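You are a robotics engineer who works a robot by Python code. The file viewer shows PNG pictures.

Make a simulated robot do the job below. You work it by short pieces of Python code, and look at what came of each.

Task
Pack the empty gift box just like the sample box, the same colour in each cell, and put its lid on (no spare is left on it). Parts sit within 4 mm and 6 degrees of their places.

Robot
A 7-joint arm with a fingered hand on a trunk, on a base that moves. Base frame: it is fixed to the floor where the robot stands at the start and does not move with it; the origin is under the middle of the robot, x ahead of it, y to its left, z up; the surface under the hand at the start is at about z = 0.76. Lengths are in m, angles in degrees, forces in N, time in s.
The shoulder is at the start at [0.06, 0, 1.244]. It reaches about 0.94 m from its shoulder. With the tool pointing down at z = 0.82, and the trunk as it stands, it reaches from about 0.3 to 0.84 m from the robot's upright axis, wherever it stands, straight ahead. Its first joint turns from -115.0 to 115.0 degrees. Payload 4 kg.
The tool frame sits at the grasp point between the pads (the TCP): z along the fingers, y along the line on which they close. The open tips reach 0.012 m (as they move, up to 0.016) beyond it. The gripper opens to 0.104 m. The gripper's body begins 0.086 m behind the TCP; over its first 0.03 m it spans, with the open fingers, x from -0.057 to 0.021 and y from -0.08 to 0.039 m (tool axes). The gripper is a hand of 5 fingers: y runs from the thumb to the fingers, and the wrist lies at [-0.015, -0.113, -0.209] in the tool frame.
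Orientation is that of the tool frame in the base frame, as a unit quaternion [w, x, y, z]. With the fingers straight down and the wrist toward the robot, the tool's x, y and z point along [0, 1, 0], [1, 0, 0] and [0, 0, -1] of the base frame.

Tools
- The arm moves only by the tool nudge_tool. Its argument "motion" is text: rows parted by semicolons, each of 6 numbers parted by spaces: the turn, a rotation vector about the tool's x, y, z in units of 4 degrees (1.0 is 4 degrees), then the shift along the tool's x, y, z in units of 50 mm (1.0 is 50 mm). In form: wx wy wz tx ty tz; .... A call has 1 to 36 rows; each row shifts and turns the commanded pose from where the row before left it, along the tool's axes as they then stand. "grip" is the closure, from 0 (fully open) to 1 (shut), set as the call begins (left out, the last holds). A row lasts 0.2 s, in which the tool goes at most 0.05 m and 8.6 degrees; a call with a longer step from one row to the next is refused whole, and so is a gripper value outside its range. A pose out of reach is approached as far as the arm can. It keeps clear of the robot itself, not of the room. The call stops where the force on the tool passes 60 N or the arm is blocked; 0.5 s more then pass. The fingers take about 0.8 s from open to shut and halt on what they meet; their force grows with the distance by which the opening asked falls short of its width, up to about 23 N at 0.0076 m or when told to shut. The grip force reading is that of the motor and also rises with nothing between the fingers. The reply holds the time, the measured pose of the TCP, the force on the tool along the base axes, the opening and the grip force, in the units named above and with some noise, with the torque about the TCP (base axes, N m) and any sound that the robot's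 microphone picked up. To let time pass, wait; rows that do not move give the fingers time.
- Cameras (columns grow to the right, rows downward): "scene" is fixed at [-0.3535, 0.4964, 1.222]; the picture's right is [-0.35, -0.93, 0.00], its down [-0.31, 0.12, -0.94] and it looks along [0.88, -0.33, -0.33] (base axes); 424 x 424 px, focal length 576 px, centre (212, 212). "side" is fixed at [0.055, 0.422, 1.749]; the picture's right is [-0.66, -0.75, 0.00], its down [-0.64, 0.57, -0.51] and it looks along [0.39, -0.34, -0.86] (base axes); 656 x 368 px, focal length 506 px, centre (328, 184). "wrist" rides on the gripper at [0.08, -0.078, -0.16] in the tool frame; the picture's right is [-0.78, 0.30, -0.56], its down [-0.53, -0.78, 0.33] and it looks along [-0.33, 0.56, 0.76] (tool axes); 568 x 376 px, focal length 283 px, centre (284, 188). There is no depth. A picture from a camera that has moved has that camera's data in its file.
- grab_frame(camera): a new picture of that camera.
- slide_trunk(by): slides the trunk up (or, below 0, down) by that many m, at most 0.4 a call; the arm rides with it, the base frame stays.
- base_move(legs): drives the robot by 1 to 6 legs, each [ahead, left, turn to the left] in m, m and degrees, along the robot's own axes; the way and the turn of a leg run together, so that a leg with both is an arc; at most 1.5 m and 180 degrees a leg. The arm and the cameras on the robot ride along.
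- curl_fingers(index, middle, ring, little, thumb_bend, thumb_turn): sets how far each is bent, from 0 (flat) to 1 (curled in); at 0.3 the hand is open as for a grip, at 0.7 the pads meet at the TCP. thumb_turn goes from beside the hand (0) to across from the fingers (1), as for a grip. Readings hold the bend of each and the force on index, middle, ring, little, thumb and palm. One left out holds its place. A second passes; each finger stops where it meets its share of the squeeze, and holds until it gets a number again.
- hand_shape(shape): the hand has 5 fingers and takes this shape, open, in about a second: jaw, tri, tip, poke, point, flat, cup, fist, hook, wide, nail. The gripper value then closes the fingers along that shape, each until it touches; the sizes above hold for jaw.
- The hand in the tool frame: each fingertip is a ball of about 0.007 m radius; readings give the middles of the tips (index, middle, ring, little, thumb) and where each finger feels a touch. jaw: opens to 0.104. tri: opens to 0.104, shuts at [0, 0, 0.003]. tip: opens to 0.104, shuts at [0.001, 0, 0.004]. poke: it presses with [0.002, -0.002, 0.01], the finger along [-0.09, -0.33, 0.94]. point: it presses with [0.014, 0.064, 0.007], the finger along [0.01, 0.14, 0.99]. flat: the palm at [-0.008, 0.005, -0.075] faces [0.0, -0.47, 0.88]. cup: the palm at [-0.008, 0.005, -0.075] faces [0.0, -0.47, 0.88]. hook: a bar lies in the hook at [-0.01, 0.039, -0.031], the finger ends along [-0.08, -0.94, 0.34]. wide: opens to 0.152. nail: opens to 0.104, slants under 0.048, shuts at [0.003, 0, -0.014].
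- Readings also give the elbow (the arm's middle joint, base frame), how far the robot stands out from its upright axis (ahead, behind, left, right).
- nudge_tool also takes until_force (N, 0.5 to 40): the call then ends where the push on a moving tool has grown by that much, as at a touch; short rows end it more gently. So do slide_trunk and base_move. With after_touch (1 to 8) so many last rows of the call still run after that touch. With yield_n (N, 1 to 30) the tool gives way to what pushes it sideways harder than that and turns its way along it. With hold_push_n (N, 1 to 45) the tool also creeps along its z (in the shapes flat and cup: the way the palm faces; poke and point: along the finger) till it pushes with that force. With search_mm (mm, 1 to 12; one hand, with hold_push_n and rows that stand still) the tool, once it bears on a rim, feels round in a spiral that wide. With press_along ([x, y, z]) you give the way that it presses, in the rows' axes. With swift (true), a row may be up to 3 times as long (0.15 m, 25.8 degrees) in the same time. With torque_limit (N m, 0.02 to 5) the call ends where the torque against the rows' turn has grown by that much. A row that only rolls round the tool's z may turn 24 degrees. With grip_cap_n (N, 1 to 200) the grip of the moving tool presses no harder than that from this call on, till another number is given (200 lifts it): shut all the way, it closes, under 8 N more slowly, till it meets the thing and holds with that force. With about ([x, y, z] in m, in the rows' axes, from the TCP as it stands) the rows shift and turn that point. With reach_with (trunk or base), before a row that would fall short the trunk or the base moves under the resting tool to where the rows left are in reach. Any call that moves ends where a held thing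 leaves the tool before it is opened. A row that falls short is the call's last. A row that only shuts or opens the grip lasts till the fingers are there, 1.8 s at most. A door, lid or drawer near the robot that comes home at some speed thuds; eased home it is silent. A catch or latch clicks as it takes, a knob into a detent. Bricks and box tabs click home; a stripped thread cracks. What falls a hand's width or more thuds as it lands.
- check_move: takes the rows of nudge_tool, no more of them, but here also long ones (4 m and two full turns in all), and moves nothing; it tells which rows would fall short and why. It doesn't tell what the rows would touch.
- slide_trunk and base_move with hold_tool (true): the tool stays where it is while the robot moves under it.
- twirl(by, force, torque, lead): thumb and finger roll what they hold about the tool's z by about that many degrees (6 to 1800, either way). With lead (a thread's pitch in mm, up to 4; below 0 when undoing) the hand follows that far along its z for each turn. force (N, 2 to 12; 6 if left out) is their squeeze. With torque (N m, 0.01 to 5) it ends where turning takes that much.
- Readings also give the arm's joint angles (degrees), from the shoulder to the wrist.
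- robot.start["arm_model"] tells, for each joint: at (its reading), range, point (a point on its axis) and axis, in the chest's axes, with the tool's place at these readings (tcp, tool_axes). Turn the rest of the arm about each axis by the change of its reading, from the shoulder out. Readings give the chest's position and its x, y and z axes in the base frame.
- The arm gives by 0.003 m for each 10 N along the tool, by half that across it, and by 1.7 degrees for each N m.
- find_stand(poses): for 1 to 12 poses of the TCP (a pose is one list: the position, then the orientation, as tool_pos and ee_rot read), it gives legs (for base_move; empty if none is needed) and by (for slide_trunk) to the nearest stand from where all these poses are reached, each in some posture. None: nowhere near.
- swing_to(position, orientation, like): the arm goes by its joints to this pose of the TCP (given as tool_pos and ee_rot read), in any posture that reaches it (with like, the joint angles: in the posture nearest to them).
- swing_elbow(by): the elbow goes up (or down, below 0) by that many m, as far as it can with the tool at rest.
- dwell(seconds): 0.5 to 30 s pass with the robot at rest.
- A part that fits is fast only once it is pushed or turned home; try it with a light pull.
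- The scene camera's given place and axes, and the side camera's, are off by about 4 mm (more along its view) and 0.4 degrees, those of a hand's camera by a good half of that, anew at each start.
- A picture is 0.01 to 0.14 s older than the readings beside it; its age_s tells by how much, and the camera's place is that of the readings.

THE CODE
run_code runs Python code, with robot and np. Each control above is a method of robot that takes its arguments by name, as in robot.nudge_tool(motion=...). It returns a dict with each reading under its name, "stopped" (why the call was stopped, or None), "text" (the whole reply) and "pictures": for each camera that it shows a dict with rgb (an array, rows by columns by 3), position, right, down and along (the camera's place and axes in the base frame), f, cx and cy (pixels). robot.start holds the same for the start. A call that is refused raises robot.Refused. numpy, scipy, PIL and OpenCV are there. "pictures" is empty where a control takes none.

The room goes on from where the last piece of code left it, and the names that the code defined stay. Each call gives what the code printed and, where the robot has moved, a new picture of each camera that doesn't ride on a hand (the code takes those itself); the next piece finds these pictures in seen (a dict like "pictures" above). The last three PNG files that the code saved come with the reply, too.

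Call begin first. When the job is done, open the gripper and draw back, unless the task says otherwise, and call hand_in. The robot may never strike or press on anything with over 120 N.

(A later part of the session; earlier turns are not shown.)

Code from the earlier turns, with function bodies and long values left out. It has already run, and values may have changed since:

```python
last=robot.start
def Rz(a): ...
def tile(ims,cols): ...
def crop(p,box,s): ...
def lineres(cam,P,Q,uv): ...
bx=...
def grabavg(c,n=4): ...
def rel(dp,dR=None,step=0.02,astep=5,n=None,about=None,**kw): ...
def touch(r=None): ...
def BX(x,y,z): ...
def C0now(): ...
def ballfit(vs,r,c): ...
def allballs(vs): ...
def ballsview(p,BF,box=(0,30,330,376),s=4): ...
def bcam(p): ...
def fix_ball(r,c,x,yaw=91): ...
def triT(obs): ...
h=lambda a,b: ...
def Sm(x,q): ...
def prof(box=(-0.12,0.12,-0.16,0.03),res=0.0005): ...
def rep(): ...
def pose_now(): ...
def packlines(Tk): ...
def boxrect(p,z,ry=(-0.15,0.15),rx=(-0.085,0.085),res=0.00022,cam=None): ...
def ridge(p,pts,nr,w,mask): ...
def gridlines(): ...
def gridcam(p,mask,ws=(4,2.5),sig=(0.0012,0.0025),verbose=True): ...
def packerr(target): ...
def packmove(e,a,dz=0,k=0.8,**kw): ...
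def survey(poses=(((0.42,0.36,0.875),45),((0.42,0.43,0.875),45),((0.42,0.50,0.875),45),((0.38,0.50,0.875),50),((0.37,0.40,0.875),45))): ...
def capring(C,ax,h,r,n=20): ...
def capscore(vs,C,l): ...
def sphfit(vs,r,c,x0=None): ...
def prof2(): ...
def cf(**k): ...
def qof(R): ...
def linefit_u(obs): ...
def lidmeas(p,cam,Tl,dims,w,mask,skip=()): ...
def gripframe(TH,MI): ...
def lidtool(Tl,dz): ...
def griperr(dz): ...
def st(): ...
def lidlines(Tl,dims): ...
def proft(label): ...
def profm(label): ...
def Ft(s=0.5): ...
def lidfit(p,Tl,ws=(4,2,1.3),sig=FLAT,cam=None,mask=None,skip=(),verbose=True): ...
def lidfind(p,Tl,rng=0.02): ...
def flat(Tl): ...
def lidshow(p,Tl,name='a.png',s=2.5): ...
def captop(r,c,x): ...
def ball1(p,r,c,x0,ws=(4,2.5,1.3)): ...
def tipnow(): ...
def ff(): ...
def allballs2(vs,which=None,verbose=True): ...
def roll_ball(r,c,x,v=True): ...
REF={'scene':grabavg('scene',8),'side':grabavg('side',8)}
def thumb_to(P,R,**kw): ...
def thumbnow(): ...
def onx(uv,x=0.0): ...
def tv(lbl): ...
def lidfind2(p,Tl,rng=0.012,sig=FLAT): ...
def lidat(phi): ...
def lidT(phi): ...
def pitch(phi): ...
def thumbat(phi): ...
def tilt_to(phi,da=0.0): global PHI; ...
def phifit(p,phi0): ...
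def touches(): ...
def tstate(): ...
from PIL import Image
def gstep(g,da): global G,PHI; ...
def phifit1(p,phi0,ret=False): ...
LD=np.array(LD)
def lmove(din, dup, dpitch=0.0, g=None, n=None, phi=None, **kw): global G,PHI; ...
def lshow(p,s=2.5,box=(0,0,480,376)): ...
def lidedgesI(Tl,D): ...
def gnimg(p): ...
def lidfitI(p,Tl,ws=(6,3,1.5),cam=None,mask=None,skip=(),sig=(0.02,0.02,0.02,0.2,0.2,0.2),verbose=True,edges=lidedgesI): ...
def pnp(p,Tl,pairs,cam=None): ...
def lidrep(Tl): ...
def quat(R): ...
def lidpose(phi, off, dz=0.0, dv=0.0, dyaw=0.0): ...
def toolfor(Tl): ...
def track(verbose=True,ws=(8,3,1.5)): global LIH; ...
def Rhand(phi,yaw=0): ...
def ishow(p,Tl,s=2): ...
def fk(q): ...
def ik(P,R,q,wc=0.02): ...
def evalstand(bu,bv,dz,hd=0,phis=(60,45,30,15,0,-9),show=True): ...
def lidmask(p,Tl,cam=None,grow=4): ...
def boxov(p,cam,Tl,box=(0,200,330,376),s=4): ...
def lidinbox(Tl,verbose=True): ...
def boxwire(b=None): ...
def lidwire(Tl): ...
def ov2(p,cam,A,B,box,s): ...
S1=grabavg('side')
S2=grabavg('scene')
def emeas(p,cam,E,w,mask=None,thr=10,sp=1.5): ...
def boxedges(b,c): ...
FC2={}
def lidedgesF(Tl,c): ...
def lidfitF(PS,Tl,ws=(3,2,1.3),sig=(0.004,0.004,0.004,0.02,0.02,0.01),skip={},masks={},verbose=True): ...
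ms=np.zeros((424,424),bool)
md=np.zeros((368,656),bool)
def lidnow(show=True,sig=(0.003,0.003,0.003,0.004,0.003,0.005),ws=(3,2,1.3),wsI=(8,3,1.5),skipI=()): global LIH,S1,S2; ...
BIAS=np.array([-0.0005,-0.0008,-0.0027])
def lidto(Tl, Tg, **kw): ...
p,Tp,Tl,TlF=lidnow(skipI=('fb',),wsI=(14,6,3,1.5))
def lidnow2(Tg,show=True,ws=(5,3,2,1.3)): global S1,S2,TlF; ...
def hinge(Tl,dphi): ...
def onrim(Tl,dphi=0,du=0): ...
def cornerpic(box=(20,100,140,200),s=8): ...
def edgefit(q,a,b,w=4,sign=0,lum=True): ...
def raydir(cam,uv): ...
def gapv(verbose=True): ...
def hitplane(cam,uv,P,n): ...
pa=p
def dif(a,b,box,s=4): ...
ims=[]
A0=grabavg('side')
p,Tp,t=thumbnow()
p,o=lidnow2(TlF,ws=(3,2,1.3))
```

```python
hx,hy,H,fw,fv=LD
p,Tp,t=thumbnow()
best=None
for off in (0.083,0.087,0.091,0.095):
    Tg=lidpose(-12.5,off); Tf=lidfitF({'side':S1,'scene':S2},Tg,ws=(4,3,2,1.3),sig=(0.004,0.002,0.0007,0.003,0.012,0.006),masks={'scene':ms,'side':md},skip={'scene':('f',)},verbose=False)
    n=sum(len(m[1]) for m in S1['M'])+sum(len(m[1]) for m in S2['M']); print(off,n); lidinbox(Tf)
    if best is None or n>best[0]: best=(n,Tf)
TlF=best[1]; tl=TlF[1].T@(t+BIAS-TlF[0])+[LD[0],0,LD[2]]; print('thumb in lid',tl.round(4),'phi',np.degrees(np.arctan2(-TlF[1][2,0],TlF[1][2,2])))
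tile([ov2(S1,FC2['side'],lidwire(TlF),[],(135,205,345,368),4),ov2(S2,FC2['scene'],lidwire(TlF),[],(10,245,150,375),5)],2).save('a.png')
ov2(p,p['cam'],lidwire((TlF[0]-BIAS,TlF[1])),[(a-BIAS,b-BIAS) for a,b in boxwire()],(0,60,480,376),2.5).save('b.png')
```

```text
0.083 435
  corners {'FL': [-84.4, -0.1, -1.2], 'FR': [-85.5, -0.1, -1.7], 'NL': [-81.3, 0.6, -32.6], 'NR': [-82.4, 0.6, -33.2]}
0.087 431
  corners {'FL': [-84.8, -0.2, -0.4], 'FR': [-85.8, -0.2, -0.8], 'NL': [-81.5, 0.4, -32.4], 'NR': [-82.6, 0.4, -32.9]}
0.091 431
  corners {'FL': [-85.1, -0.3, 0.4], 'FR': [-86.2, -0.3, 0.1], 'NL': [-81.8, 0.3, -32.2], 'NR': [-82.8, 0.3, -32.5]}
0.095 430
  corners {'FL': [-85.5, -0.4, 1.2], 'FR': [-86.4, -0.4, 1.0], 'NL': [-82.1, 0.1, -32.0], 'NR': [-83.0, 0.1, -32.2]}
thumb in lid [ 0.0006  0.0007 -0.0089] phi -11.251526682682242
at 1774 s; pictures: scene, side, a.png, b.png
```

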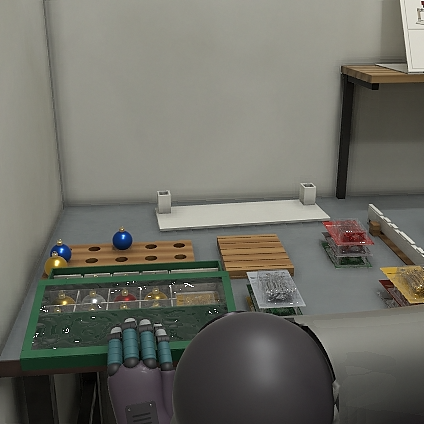

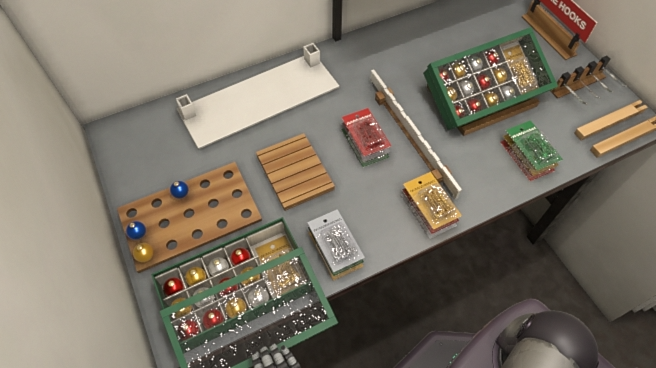

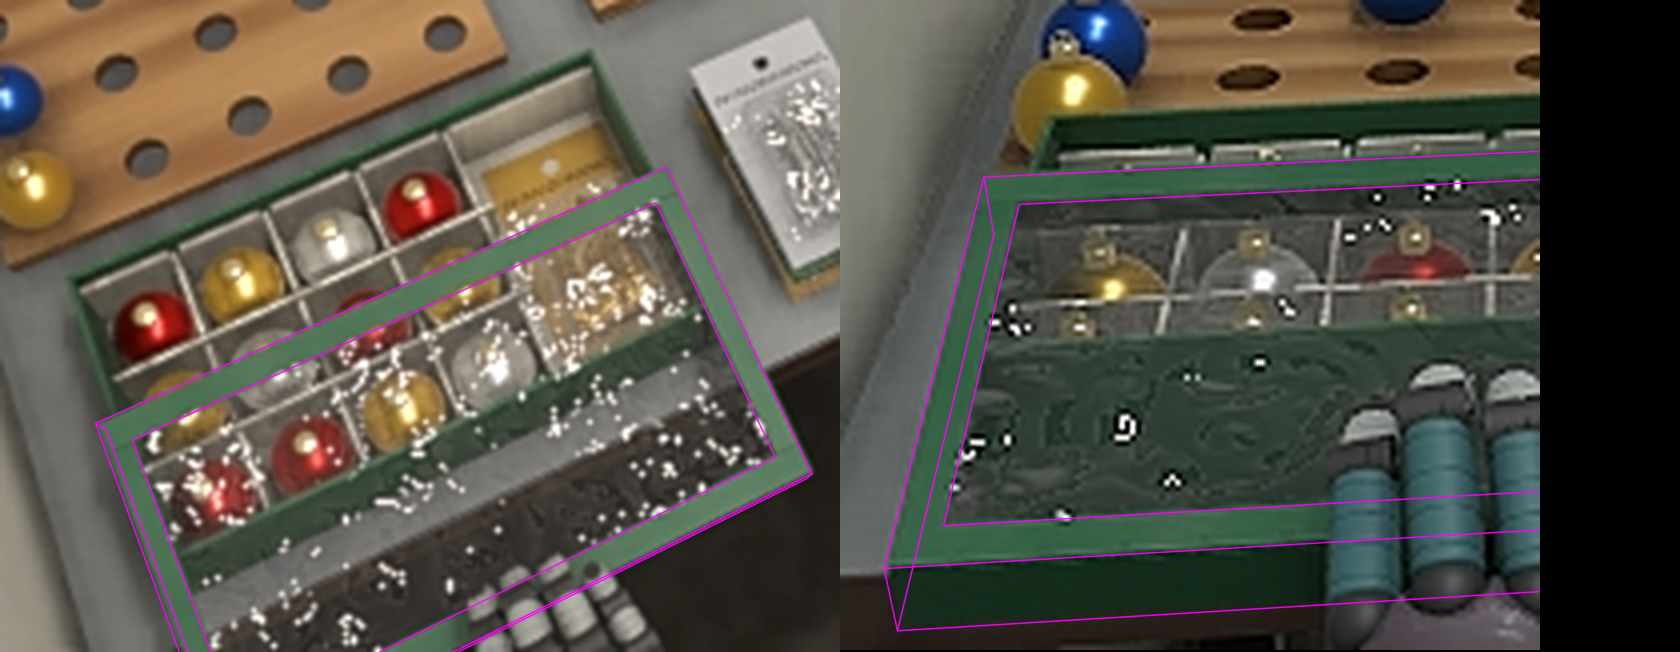

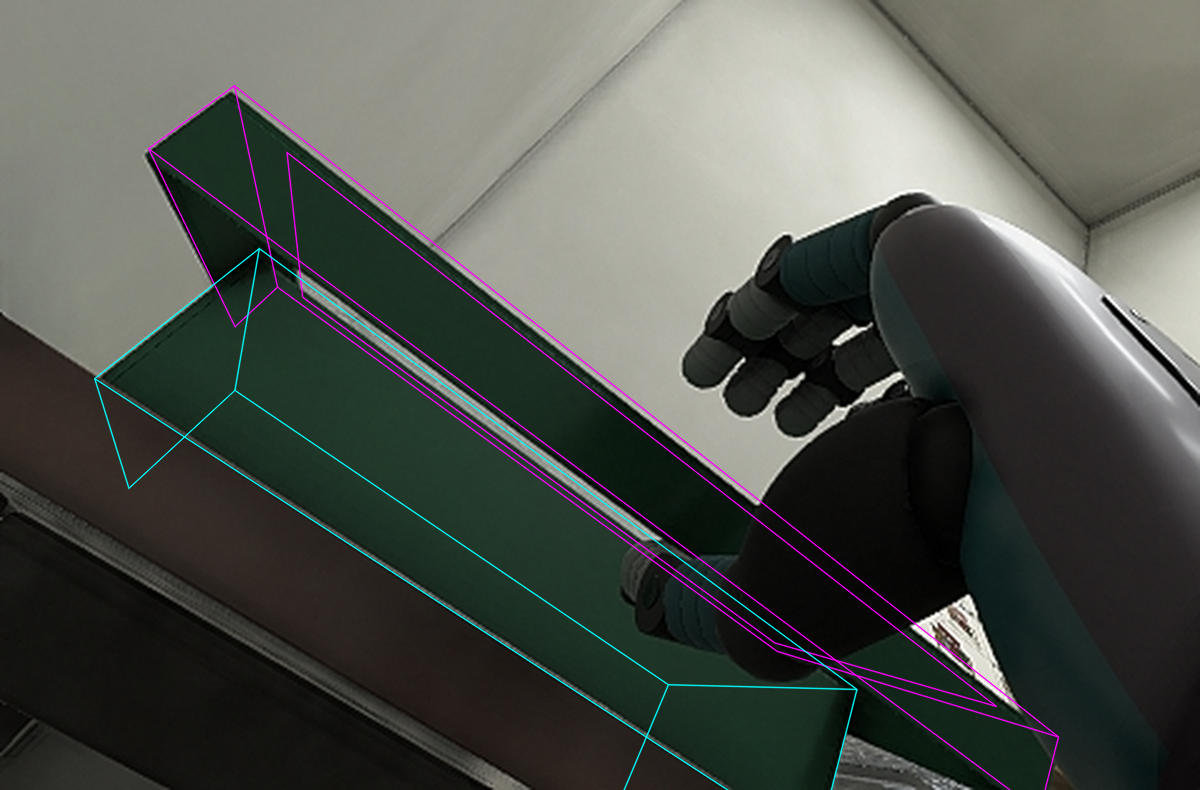

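```python
def lidnow3(Tg,show=True,ws=(4,3,2,1.3)):
    global S1,S2,TlF
    S1=grabavg('side'); S2=grabavg('scene')
    TlF=lidfitF({'side':S1,'scene':S2},Tg,ws=ws,sig=(0.004,0.002,0.0007,0.003,0.012,0.006),masks={'scene':ms,'side':md},skip={'scene':('f',)})
    o=lidinbox(TlF); p,Tp,t=thumbnow(); tl=TlF[1].T@(t+BIAS-TlF[0])+[LD[0],0,LD[2]]
    print('  phi %.1f'%np.degrees(np.arctan2(-TlF[1][2,0],TlF[1][2,2])),'thumb in lid (in,v,up)',(tl*1000).round(1),'thumb',(t+BIAS).round(4),'f',last['finger forces'])
    if show:
        tile([ov2(S1,FC2['side'],lidwire(TlF),[],(135,205,345,368),4),ov2(S2,FC2['scene'],lidwire(TlF),[],(10,245,150,375),5)],2).save('a.png')
        ov2(p,p['cam'],lidwire((TlF[0]-BIAS,TlF[1])),[(a-BIAS,b-BIAS) for a,b in boxwire()],(0,0,480,376),2.5).save('b.png')
    return p,o
BIAS=np.array([-0.0005,-0.0008,-0.001])
r=rel((0.010,0.0001,0.001),step=0.0015)
p,o=lidnow3(onrim(TlF,0.35,0.010),show=False)
r=rel((0.015,0.0002,0.002),step=0.0015)
p,o=lidnow3(onrim(TlF,0.7,0.015))
```

```text
fitF [ 4.2 -0.1 -0. ] [0.02 0.   0.12]
     side {'f': (4, -1.49), 'l': (43, -0.15), 'r': (44, -0.21)}
     scene {'l': (49, -0.06), 'nb': (13, -0.24)}
  corners {'FL': [-70.6, -0.1, 0.8], 'FR': [-71.0, -0.1, 0.8], 'NL': [-67.6, 0.2, -29.7], 'NR': [-68.1, 0.2, -29.7]}
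  phi -10.9 thumb in lid (in,v,up) [-3.4  1.5 -7.9] thumb [0.1889 0.4328 0.7794] f [0.0, 0.0, 0.0, 0.0, 0.0, 0.0]
  fitF [-7.8 -0.3 -0. ] [ 0.   -0.03  0.35]
     side {'f': (47, -0.11), 'l': (45, -0.11), 'r': (46, -0.12)}
     scene {'l': (49, -0.07), 'nl': (4, 0.52), 'nb': (11, -0.39)}
  corners {'FL': [-64.1, 0.1, -1.5], 'FR': [-62.8, 0.1, -1.2], 'NL': [-61.6, -0.6, -30.1], 'NR': [-60.3, -0.6, -29.8]}
  phi -10.2 thumb in lid (in,v,up) [ 6.2  2.  -8.4] thumb [0.2053 0.4327 0.7804] f [0.0, 0.0, 0.1, 0.0, 0.2, 0.0]
at 1779 s; pictures: scene, side, a.png, b.png
```

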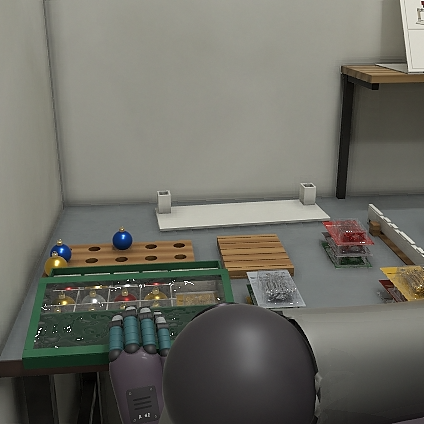

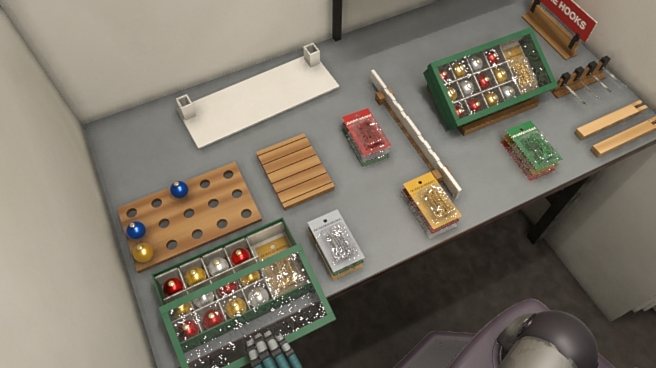

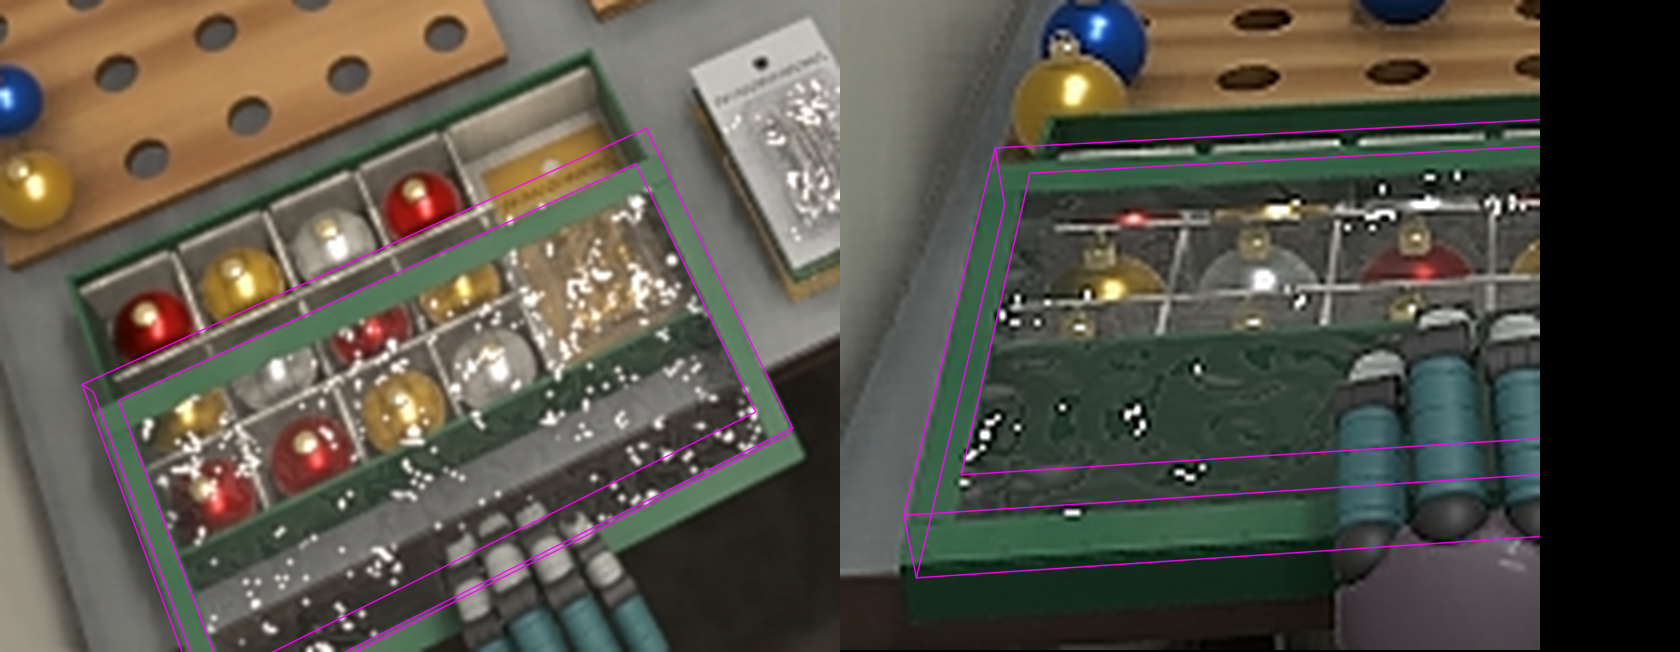

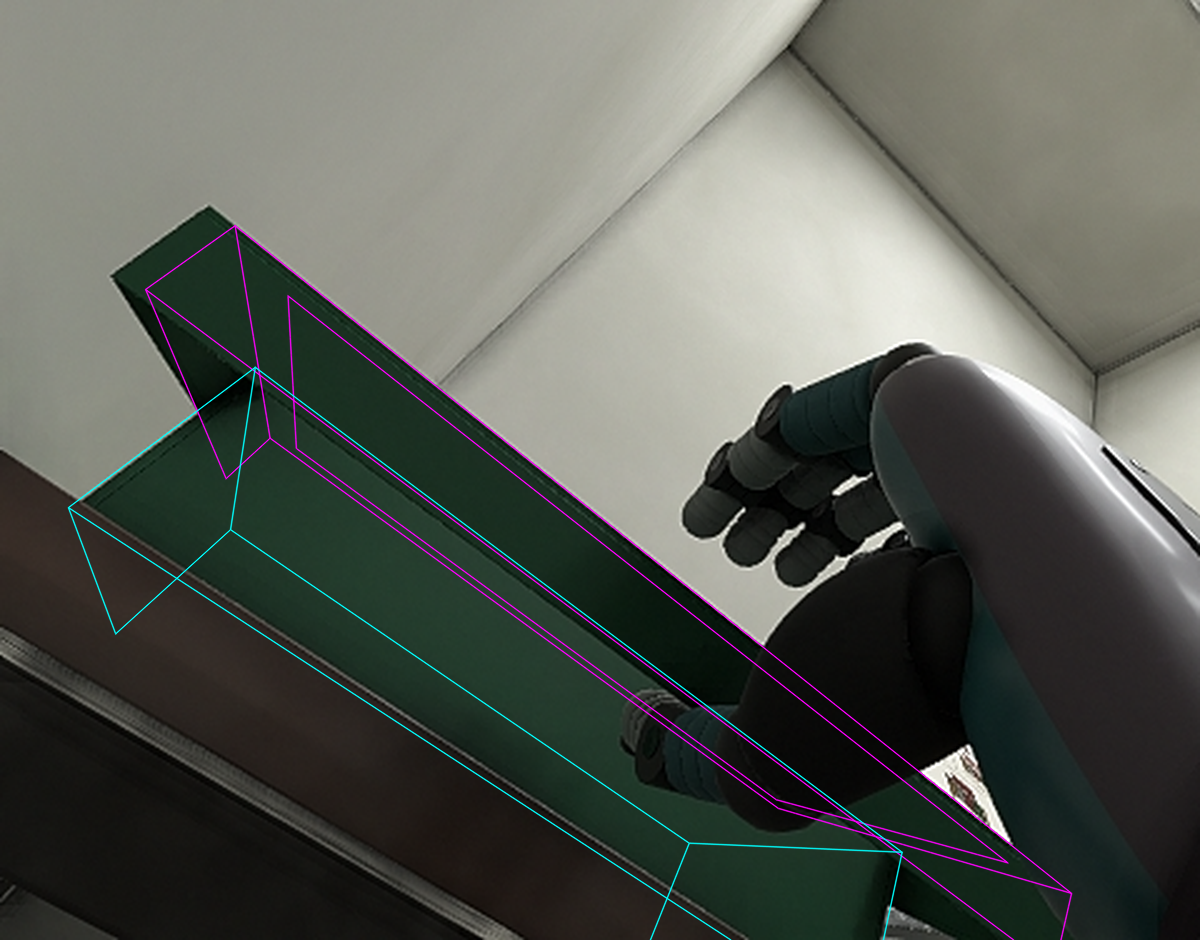

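```python
def lidsearch(offs,phis,show=True):
    global S1,S2,TlF
    S1=grabavg('side'); S2=grabavg('scene'); sc=[]
    for off in offs:
        for ph in phis:
            Tg=lidpose(ph,off); n=0
            for c,q,m in (('side',S1,md),('scene',S2,ms)):
                E={k:v for k,v in lidedgesF(Tg,c).items() if k in ('f','wf','wn','nb') and (c,k)!=('scene','f')}
                n+=sum(len(uv) for k,uv,s0 in emeas(q,FC2[c],E,1.5,m))
            sc.append((n,off,ph))
    sc.sort(reverse=True); print(sc[:3]); return lidnow3(lidpose(sc[0][2],sc[0][1]),show=show,ws=(2,1.5,1.3))
p,o=lidsearch(np.arange(0.06,0.09,0.002),(-12,-11,-10),show=False)
for g,dz in ((0.65,-0.003),(0.72,-0.003)):
    r=rel((0,0.0003*0,dz),step=0.002,n=2,grip=g,grip_cap_n=3); print(g,last['finger forces'],last['gripper_width'])
p,o=lidsearch(np.arange(0.07,0.09,0.002),(-12,-11,-10,-9))
```

```text
[(274, np.float64(0.07800000000000001), -12), (252, np.float64(0.07800000000000001), -10), (245, np.float64(0.07800000000000001), -11)]
  fitF [ 0.2 -0.5 -1.1] [-0.09 -1.16  0.02]
     side {'f': (104, 0.23), 'l': (42, -0.13), 'r': (43, -0.39), 'nb': (28, 0.68), 'wf': (88, -0.17), 'wn': (12, 0.13)}
     scene {'l': (54, -0.11), 'nl': (8, -0.01), 'nb': (53, 0.27)}
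  corners {'FL': [-77.5, -0.5, 0.4], 'FR': [-77.6, -0.5, 0.8], 'NL': [-73.2, -0.5, -36.3], 'NR': [-73.4, -0.5, -35.8]}
  phi -13.2 thumb in lid (in,v,up) [19.1  1.9 -5.7] thumb [0.2053 0.4327 0.7803] f [0.0, 0.0, 0.1, 0.0, 0.2, 0.0]
0.65 [0.0, 0.1, 0.0, 0.0, 0.2, 0.1] 0.0377
0.72 [0.0, 0.1, 0.0, 0.0, 0.1, 0.0] 0.0283
[(263, np.float64(0.07800000000000001), -12), (255, np.float64(0.07800000000000001), -9), (247, np.float64(0.07600000000000001), -12)]
  fitF [ 0.9  0.5 -1.1] [-0.08 -1.04 -0.25]
     side {'f': (98, 0.3), 'l': (43, -0.14), 'r': (44, -0.37), 'nb': (22, 0.77), 'wf': (88, -0.17), 'wn': (12, 0.11)}
     scene {'l': (54, -0.08), 'nl': (8, 0.13), 'nb': (53, 0.23)}
  corners {'FL': [-76.0, 0.1, 0.6], 'FR': [-77.5, 0.1, 0.7], 'NL': [-71.9, 0.9, -35.8], 'NR': [-73.3, 0.9, -35.7]}
  phi -13.0 thumb in lid (in,v,up) [17.9  1.  -5.3] thumb [0.2047 0.4331 0.7806] f [0.0, 0.1, 0.0, 0.0, 0.1, 0.0]
at 1782 s; pictures: scene, side, a.png, b.png
```

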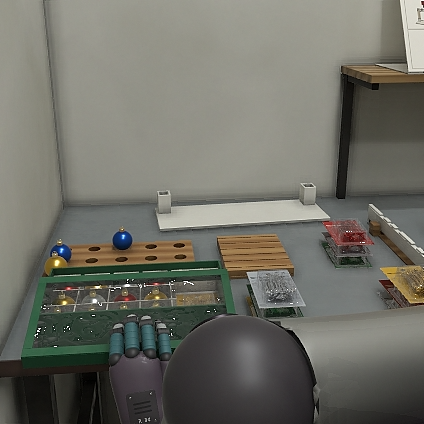

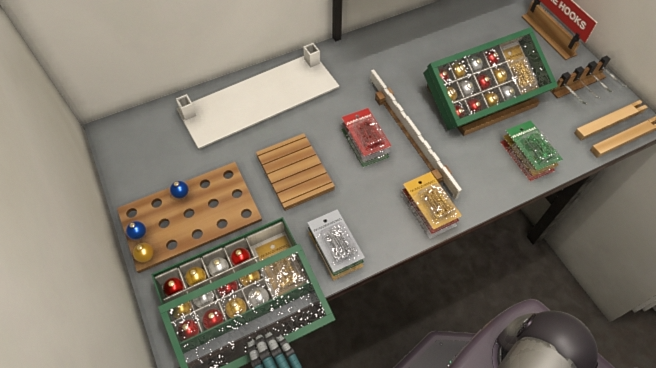

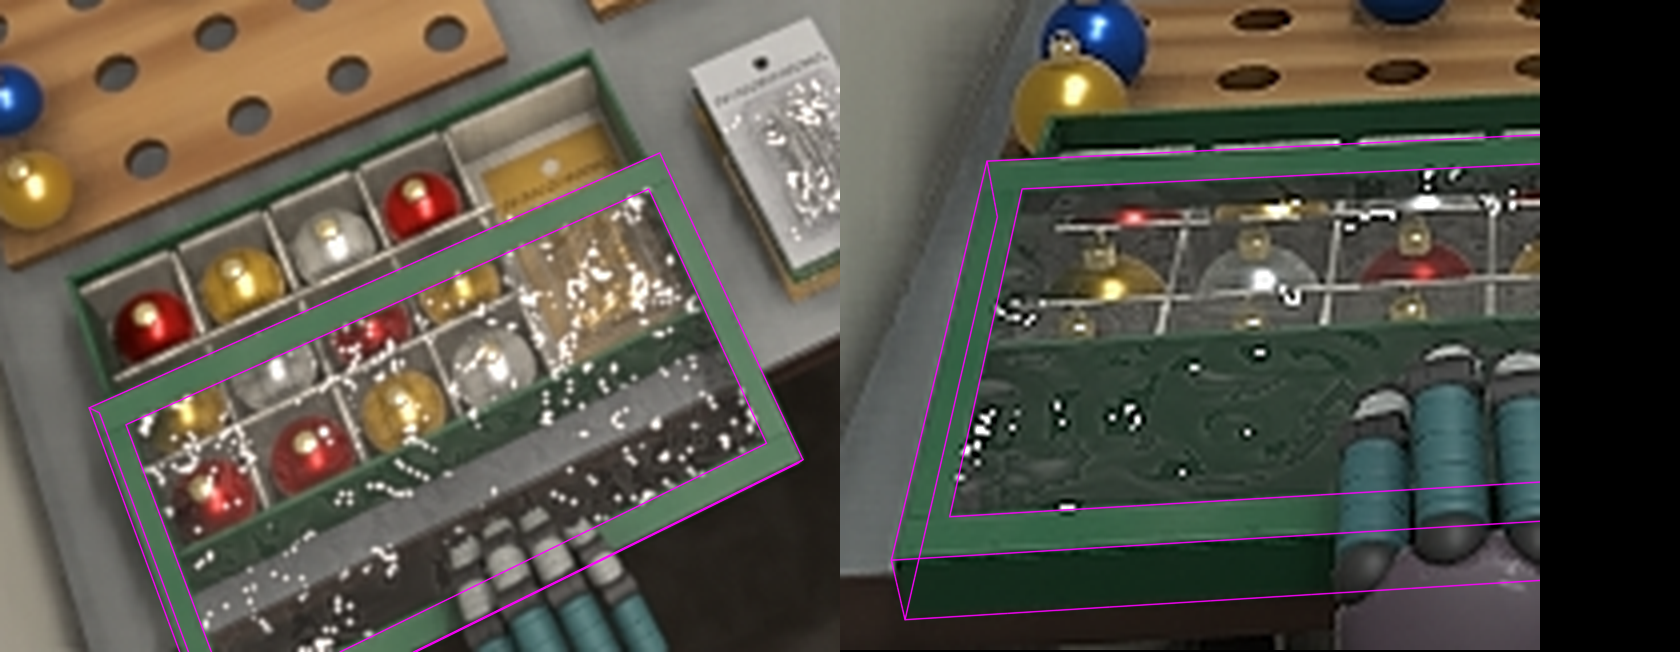

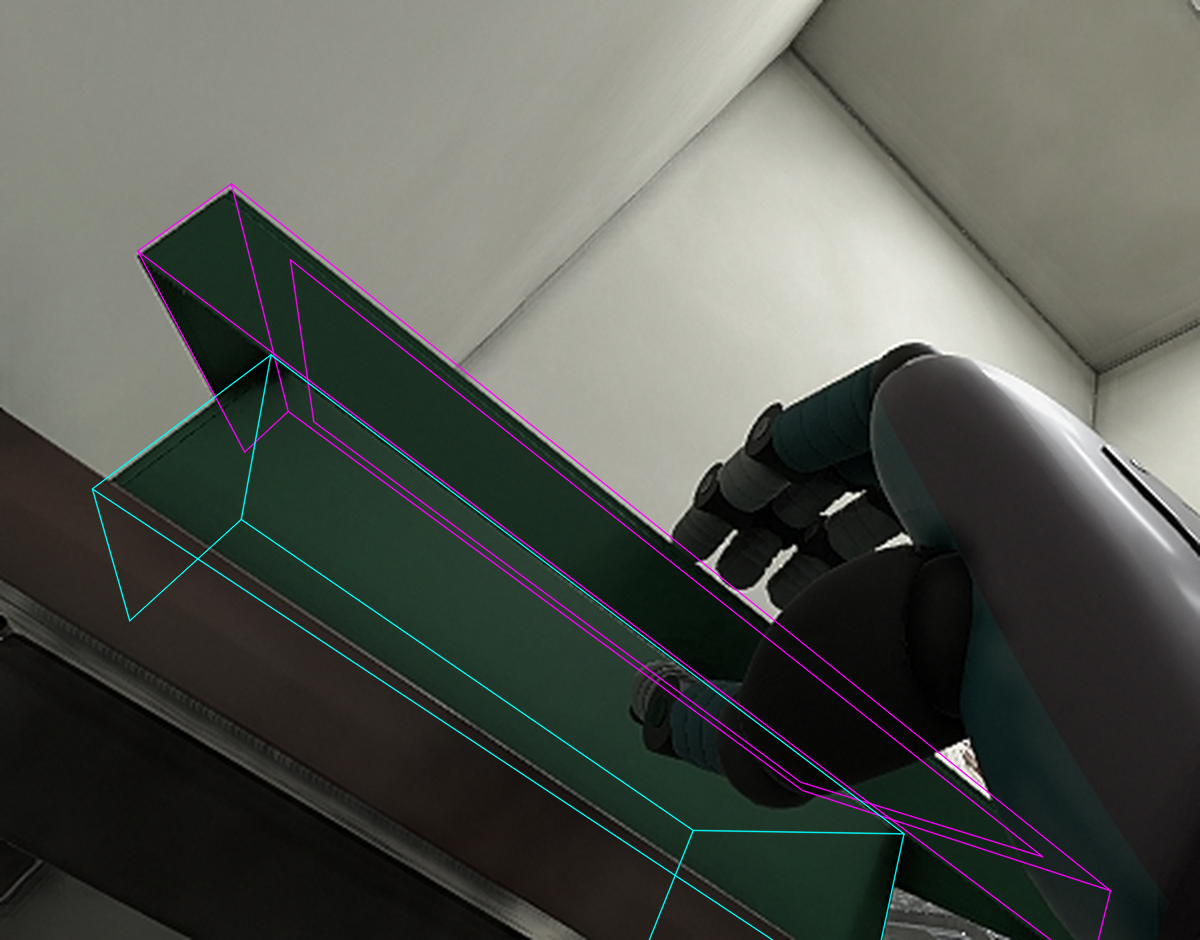

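```python
for g,dz in ((0.77,-0.001),(0.81,-0.0005),(0.85,0),(0.89,0)):
    r=rel((0,0,dz),step=0.002,n=2,grip=g,grip_cap_n=3); print(g,last['finger forces'],last['gripper_width'],touch())
    if sum(last['finger forces'][:4])>0.7: break
p,o=lidsearch(np.arange(0.07,0.09,0.002),(-13,-12,-11,-10))
```

```text
0.77 [0.0, 0.0, 0.0, 0.0, 0.1, 0.0] 0.0248 []
0.81 [0.4, 0.0, 0.0, 0.0, 0.5, 0.0] 0.0215 ['touch: [[0.0072, 0.0102, 0.0054], -, -, -, [-0.0015, -0.0172, -0.0178]]']
0.85 [1.4, 0.0, 0.4, 0.1, 2.0, 0.1] 0.0169 ['touch: [[0.0067, 0.0115, 0.0044], -, [-0.0257, 0.0053, 0.003], -, [-0.0007, -0.0164, -0.0176]]']
[(272, np.float64(0.07800000000000001), -10), (265, np.float64(0.07600000000000001), -11), (260, np.float64(0.07800000000000001), -11)]
  fitF [ 0.3  0.8 -1.2] [-0.08 -1.28 -0.4 ]
     side {'f': (99, 0.37), 'l': (43, -0.14), 'r': (46, -0.38), 'nb': (31, 0.54), 'wf': (86, -0.18), 'wn': (12, 0.07)}
     scene {'l': (53, -0.06), 'nl': (8, -0.09), 'nb': (54, 0.27)}
  corners {'FL': [-76.2, 0.2, 0.8], 'FR': [-78.4, 0.3, 0.8], 'NL': [-73.1, 1.5, -30.7], 'NR': [-75.3, 1.5, -30.7]}
  phi -11.3 thumb in lid (in,v,up) [19.9  2.3 -2.2] thumb [0.2044 0.435  0.7885] f [1.3, 0.4, 0.5, 0.1, 2.1, 0.0]
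at 1786 s; pictures: scene, side, a.png, b.png
```

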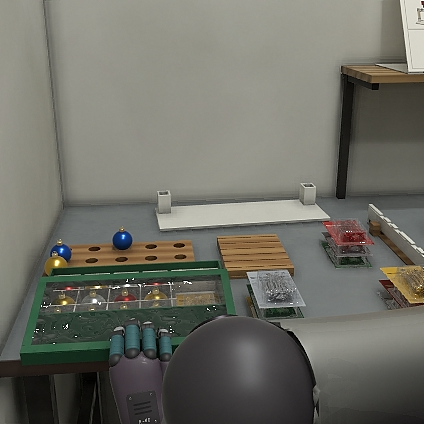

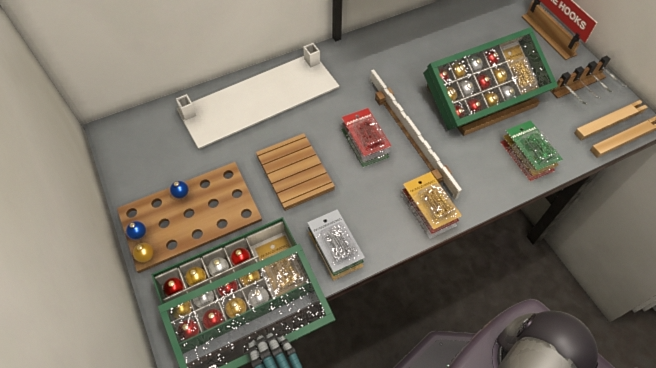

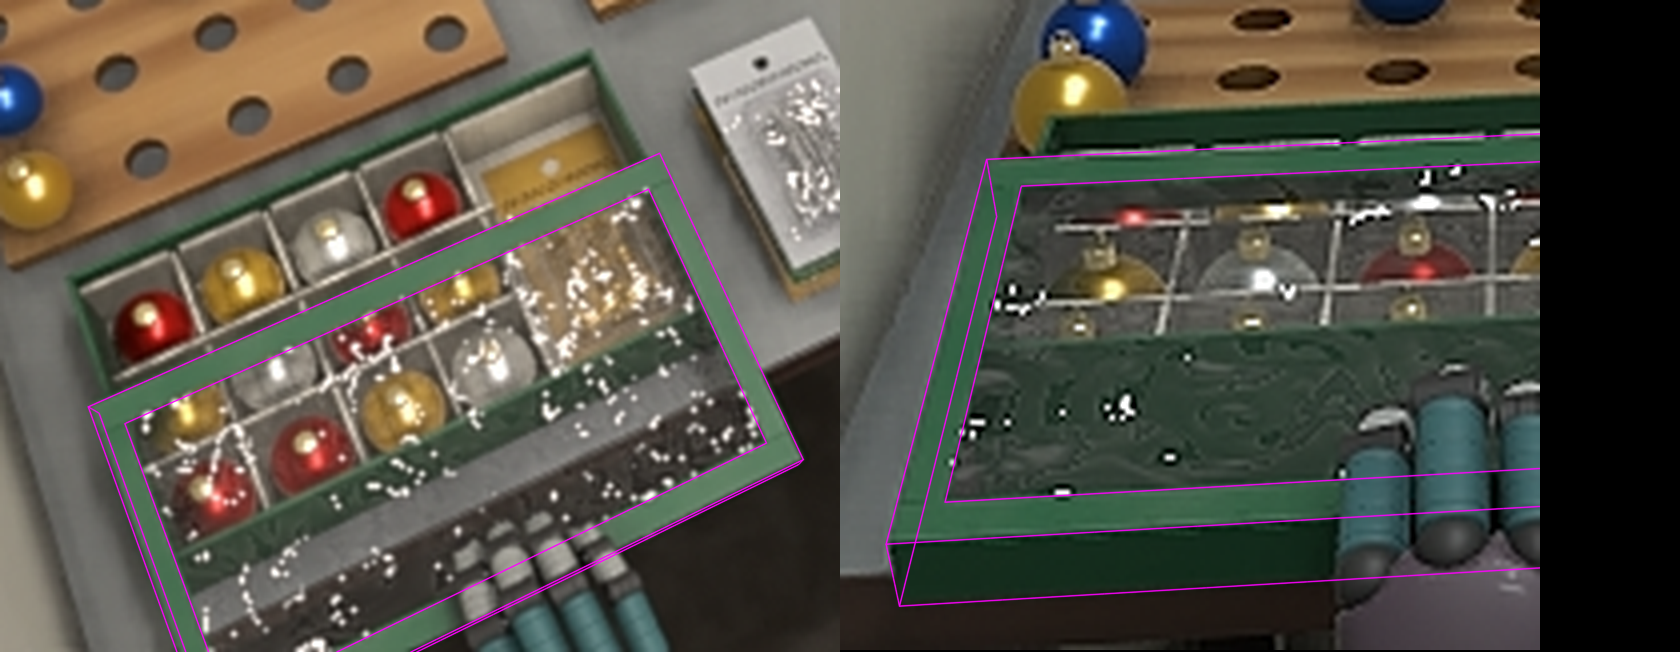

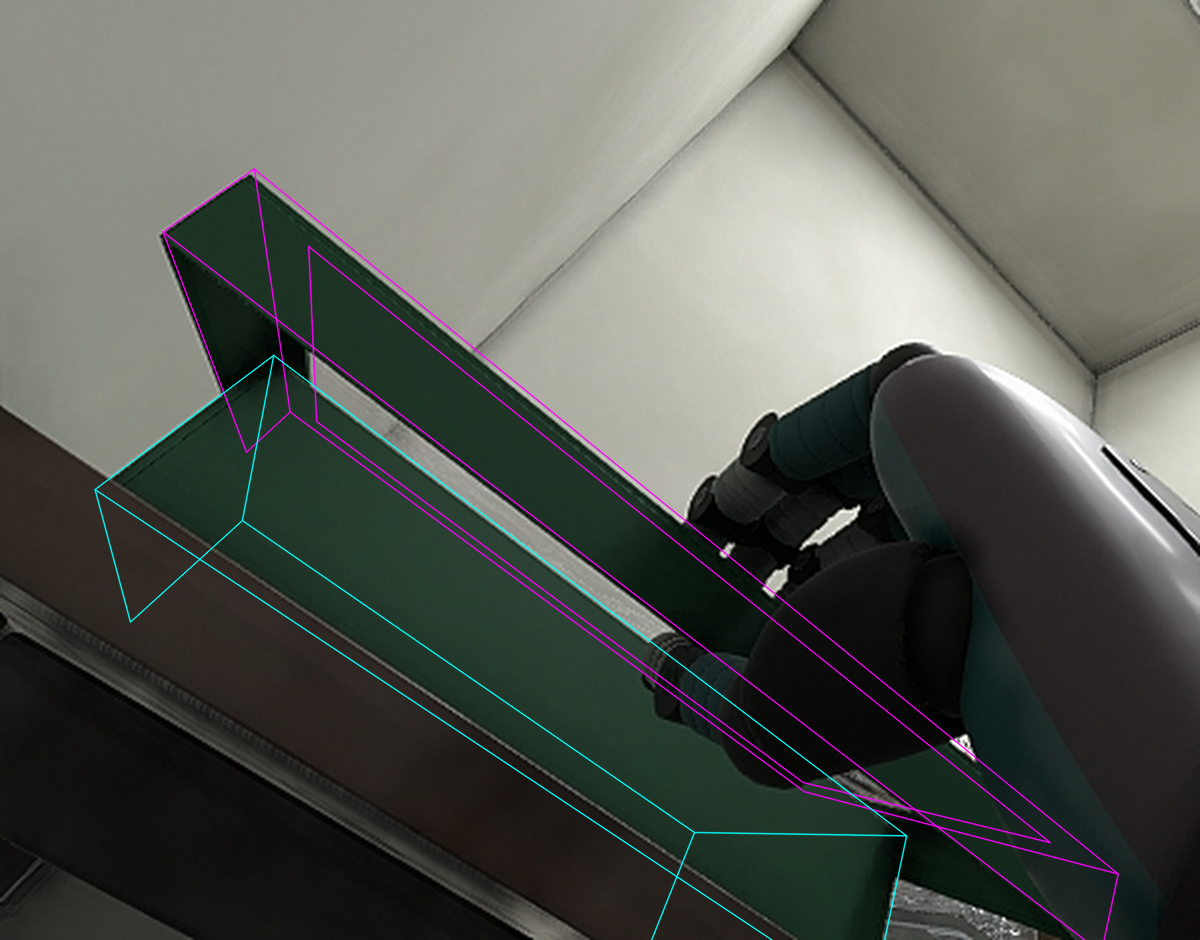

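```python
def boxshift(S=None,verbose=True):
    # shift of the box's far rim in the side picture against the reference, mm (u at left and right end)
    S=S or grabavg('side'); out=[]
    for a,b in ((0.135,0.02),(-0.02,-0.135)):
        E={'f':(BX(bx[3],a,bx[5]),BX(bx[3],b,bx[5]),Rz(bx[2])[:,0])}; v=[]
        for q in (REF['side'],S):
            M=emeas(q,FC2['side'],E,2.5); v.append(np.median(M[0][2]*lineres(FC2['side'],*E['f'][:2],M[0][1])) if M else np.nan)
        out.append((v[1]-v[0])*2.05)
    if verbose: print('  box far rim shift mm',np.round(out,2))
    return out
boxshift(S1)
r=rel((0.0,-0.0013,0),step=0.0007)
r=rel((0.005,0.0,0.0005),step=0.0006); print(last['finger forces'],Ft(0.5))
p,o=lidsearch(np.arange(0.066,0.08,0.002),(-12,-11,-10)); boxshift(S1)
```

```text
  box far rim shift mm [-0.04 -0.03]
[1.1, 0.3, 0.0, 0.0, 1.4, 0.1] [-0.23 -0.19 -0.15]
[(283, np.float64(0.07200000000000001), -11), (253, np.float64(0.07200000000000001), -10), (241, np.float64(0.07), -12)]
  fitF [ 0.3  0.7 -0.4] [-0.01 -0.25 -0.35]
     side {'f': (89, 0.09), 'l': (45, -0.12), 'r': (44, -0.28), 'nb': (29, 0.51), 'wf': (87, -0.14), 'wn': (14, -0.01)}
     scene {'l': (52, -0.02), 'nl': (8, -0.23), 'nb': (53, 0.05)}
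  corners {'FL': [-70.7, 0.2, 0.2], 'FR': [-72.6, 0.2, -0.1], 'NL': [-67.6, 1.3, -31.2], 'NR': [-69.5, 1.3, -31.5]}
  phi -11.2 thumb in lid (in,v,up) [20.4  1.  -2.4] thumb [0.2106 0.4336 0.7878] f [1.0, 0.3, 0.0, 0.1, 1.3, 0.1]
  box far rim shift mm [0.06 0.02]
at 1791 s; pictures: scene, side, a.png, b.png
```

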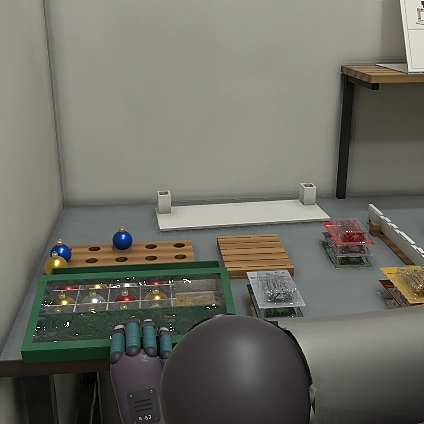

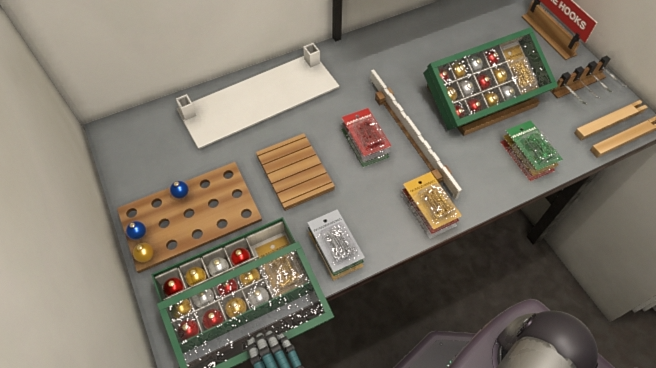

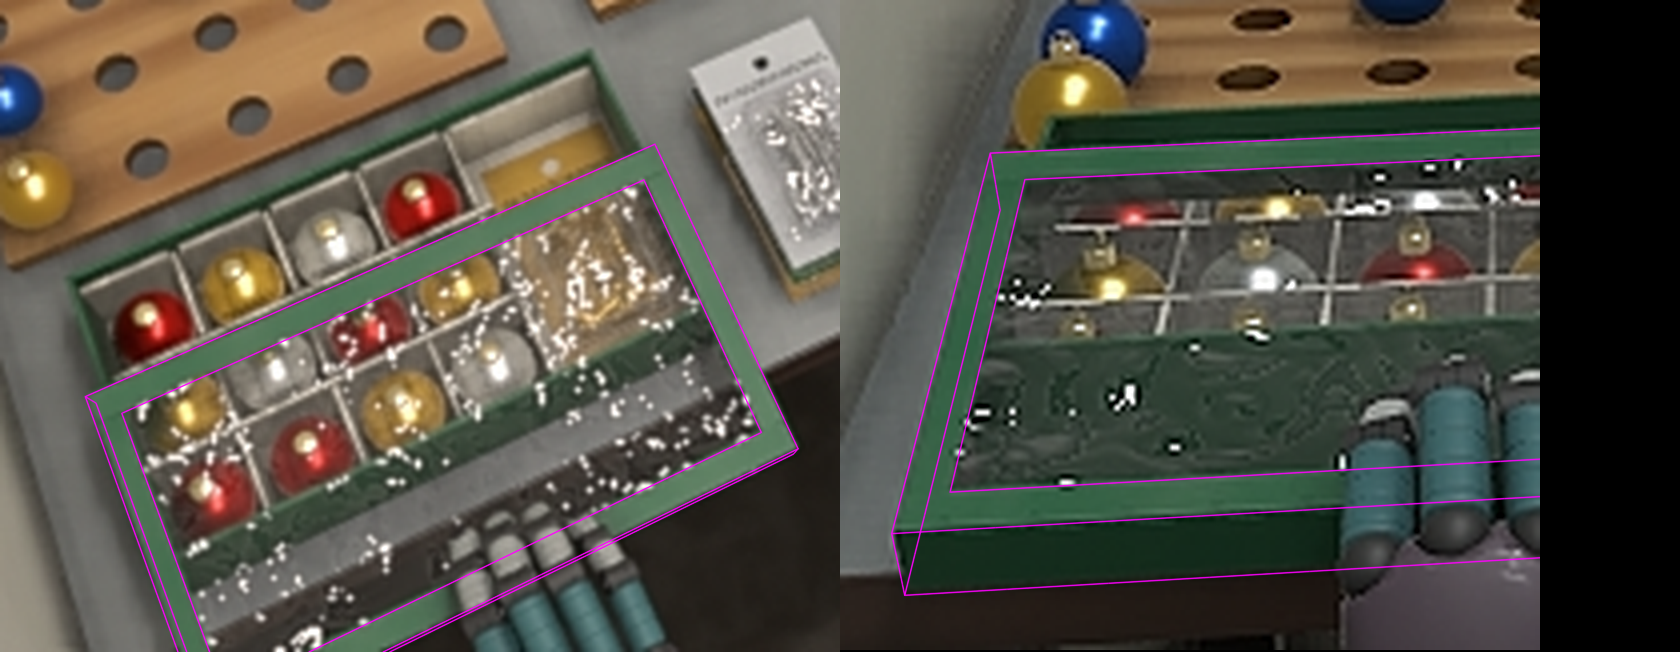

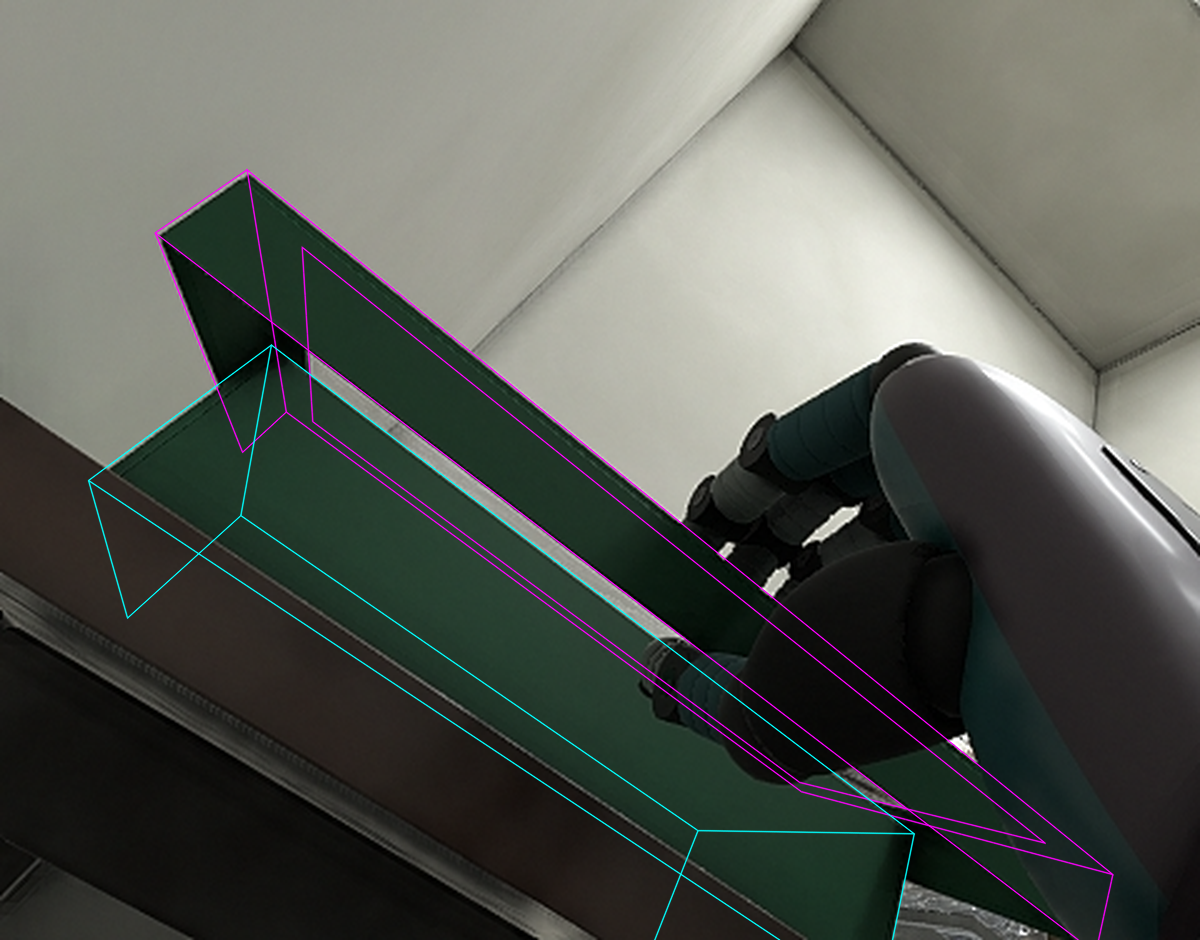

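```python
def offnow(): o=lidinbox(TlF,False); return -(o['FL'][0]+o['FR'][0])/2000
def phinow(): return np.degrees(np.arctan2(-TlF[1][2,0],TlF[1][2,2]))
p,Tp,t=thumbnow()
r=rel((0.012,-0.0004,0.0025),Rz(0.3),about=t,step=0.001,grip=0.88); print(last['finger forces'])
for k in range(3):
    o0=offnow(); p,o=lidsearch(np.arange(o0-0.016,o0+0.001,0.002),phinow()+np.array([0,1,2]),show=(k==2)); s=boxshift(S1)
    if k==2 or np.nanmax(np.abs(s))>0.5: break
    r=rel((0.012,0.0001,0.0022),step=0.001); print(last['finger forces'])
```

```text
[2.0, 0.4, 0.1, 0.1, 2.3, 0.0]
[(304, np.float64(0.05965000000000001), np.float64(-9.247777128980088)), (271, np.float64(0.05965000000000001), np.float64(-10.247777128980088)), (261, np.float64(0.05965000000000001), np.float64(-11.247777128980088))]
  fitF [-0.8 -0.6 -0.4] [-0.01  0.   -0.  ]
     side {'f': (82, -0.21), 'l': (49, -0.06), 'r': (50, -0.43), 'nb': (33, 0.1), 'wf': (89, -0.12), 'wn': (14, 0.35)}
     scene {'l': (49, -0.09), 'nl': (8, -0.41), 'nb': (51, -0.02)}
  corners {'FL': [-60.3, -0.6, -0.6], 'FR': [-60.5, -0.6, -0.6], 'NL': [-58.2, -0.6, -26.5], 'NR': [-58.4, -0.6, -26.4]}
  phi -9.2 thumb in lid (in,v,up) [21.5  1.6 -1.6] thumb [0.2219 0.4326 0.793 ] f [2.0, 0.5, 0.0, 0.0, 2.4, 0.1]
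  box far rim shift mm [-0.06 -0.16]
[2.1, 0.6, 0.0, 0.0, 2.4, 0.1]
[(333, np.float64(0.0484), np.float64(-8.245630480038153)), (333, np.float64(0.0484), np.float64(-9.245630480038153)), (290, np.float64(0.0504), np.float64(-8.245630480038153))]
  fitF [-0.9 -1.2 -0.8] [-0.04 -0.35 -0.  ]
     side {'f': (93, -0.31), 'l': (53, -0.08), 'r': (53, -0.38), 'nb': (43, 0.19), 'wf': (92, -0.24), 'wn': (39, 0.61)}
     scene {'l': (47, -0.08), 'nl': (8, -0.38), 'nb': (50, 0.09)}
  corners {'FL': [-49.0, -1.2, -0.5], 'FR': [-49.2, -1.2, -0.3], 'NL': [-47.2, -1.1, -24.6], 'NR': [-47.4, -1.1, -24.4]}
  phi -8.6 thumb in lid (in,v,up) [20.6  1.6 -0.5] thumb [0.2319 0.4322 0.7956] f [2.2, 0.6, 0.1, 0.0, 2.5, 0.0]
  box far rim shift mm [0.   0.02]
[2.1, 0.4, 0.0, 0.0, 2.3, 0.0]
[(286, np.float64(0.03710000000000001), np.float64(-6.592190432976404)), (282, np.float64(0.03710000000000001), np.float64(-7.592190432976404)), (281, np.float64(0.03710000000000001), np.float64(-8.592190432976404))]
  fitF [ 0.4 -1.1 -0.8] [-0.05 -0.36  0.61]
     side {'f': (102, -0.13), 'l': (58, -0.19), 'r': (53, -0.62), 'nb': (53, -0.17), 'wf': (83, -0.09), 'wn': (45, -0.04)}
     scene {'l': (38, -0.24), 'nl': (8, -0.32), 'nb': (5, 0.67)}
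  corners {'FL': [-38.0, -0.3, -0.5], 'FR': [-35.1, -0.3, 0.1], 'NL': [-36.8, -1.9, -20.0], 'NR': [-33.9, -1.9, -19.4]}
  phi -7.0 thumb in lid (in,v,up) [20.8  0.6 -3.2] thumb [0.2444 0.4308 0.7972] f [1.9, 0.4, 0.1, 0.1, 2.5, 0.0]
  box far rim shift mm [0.14 0.02]
at 1801 s; pictures: scene, side, a.png, b.png
```

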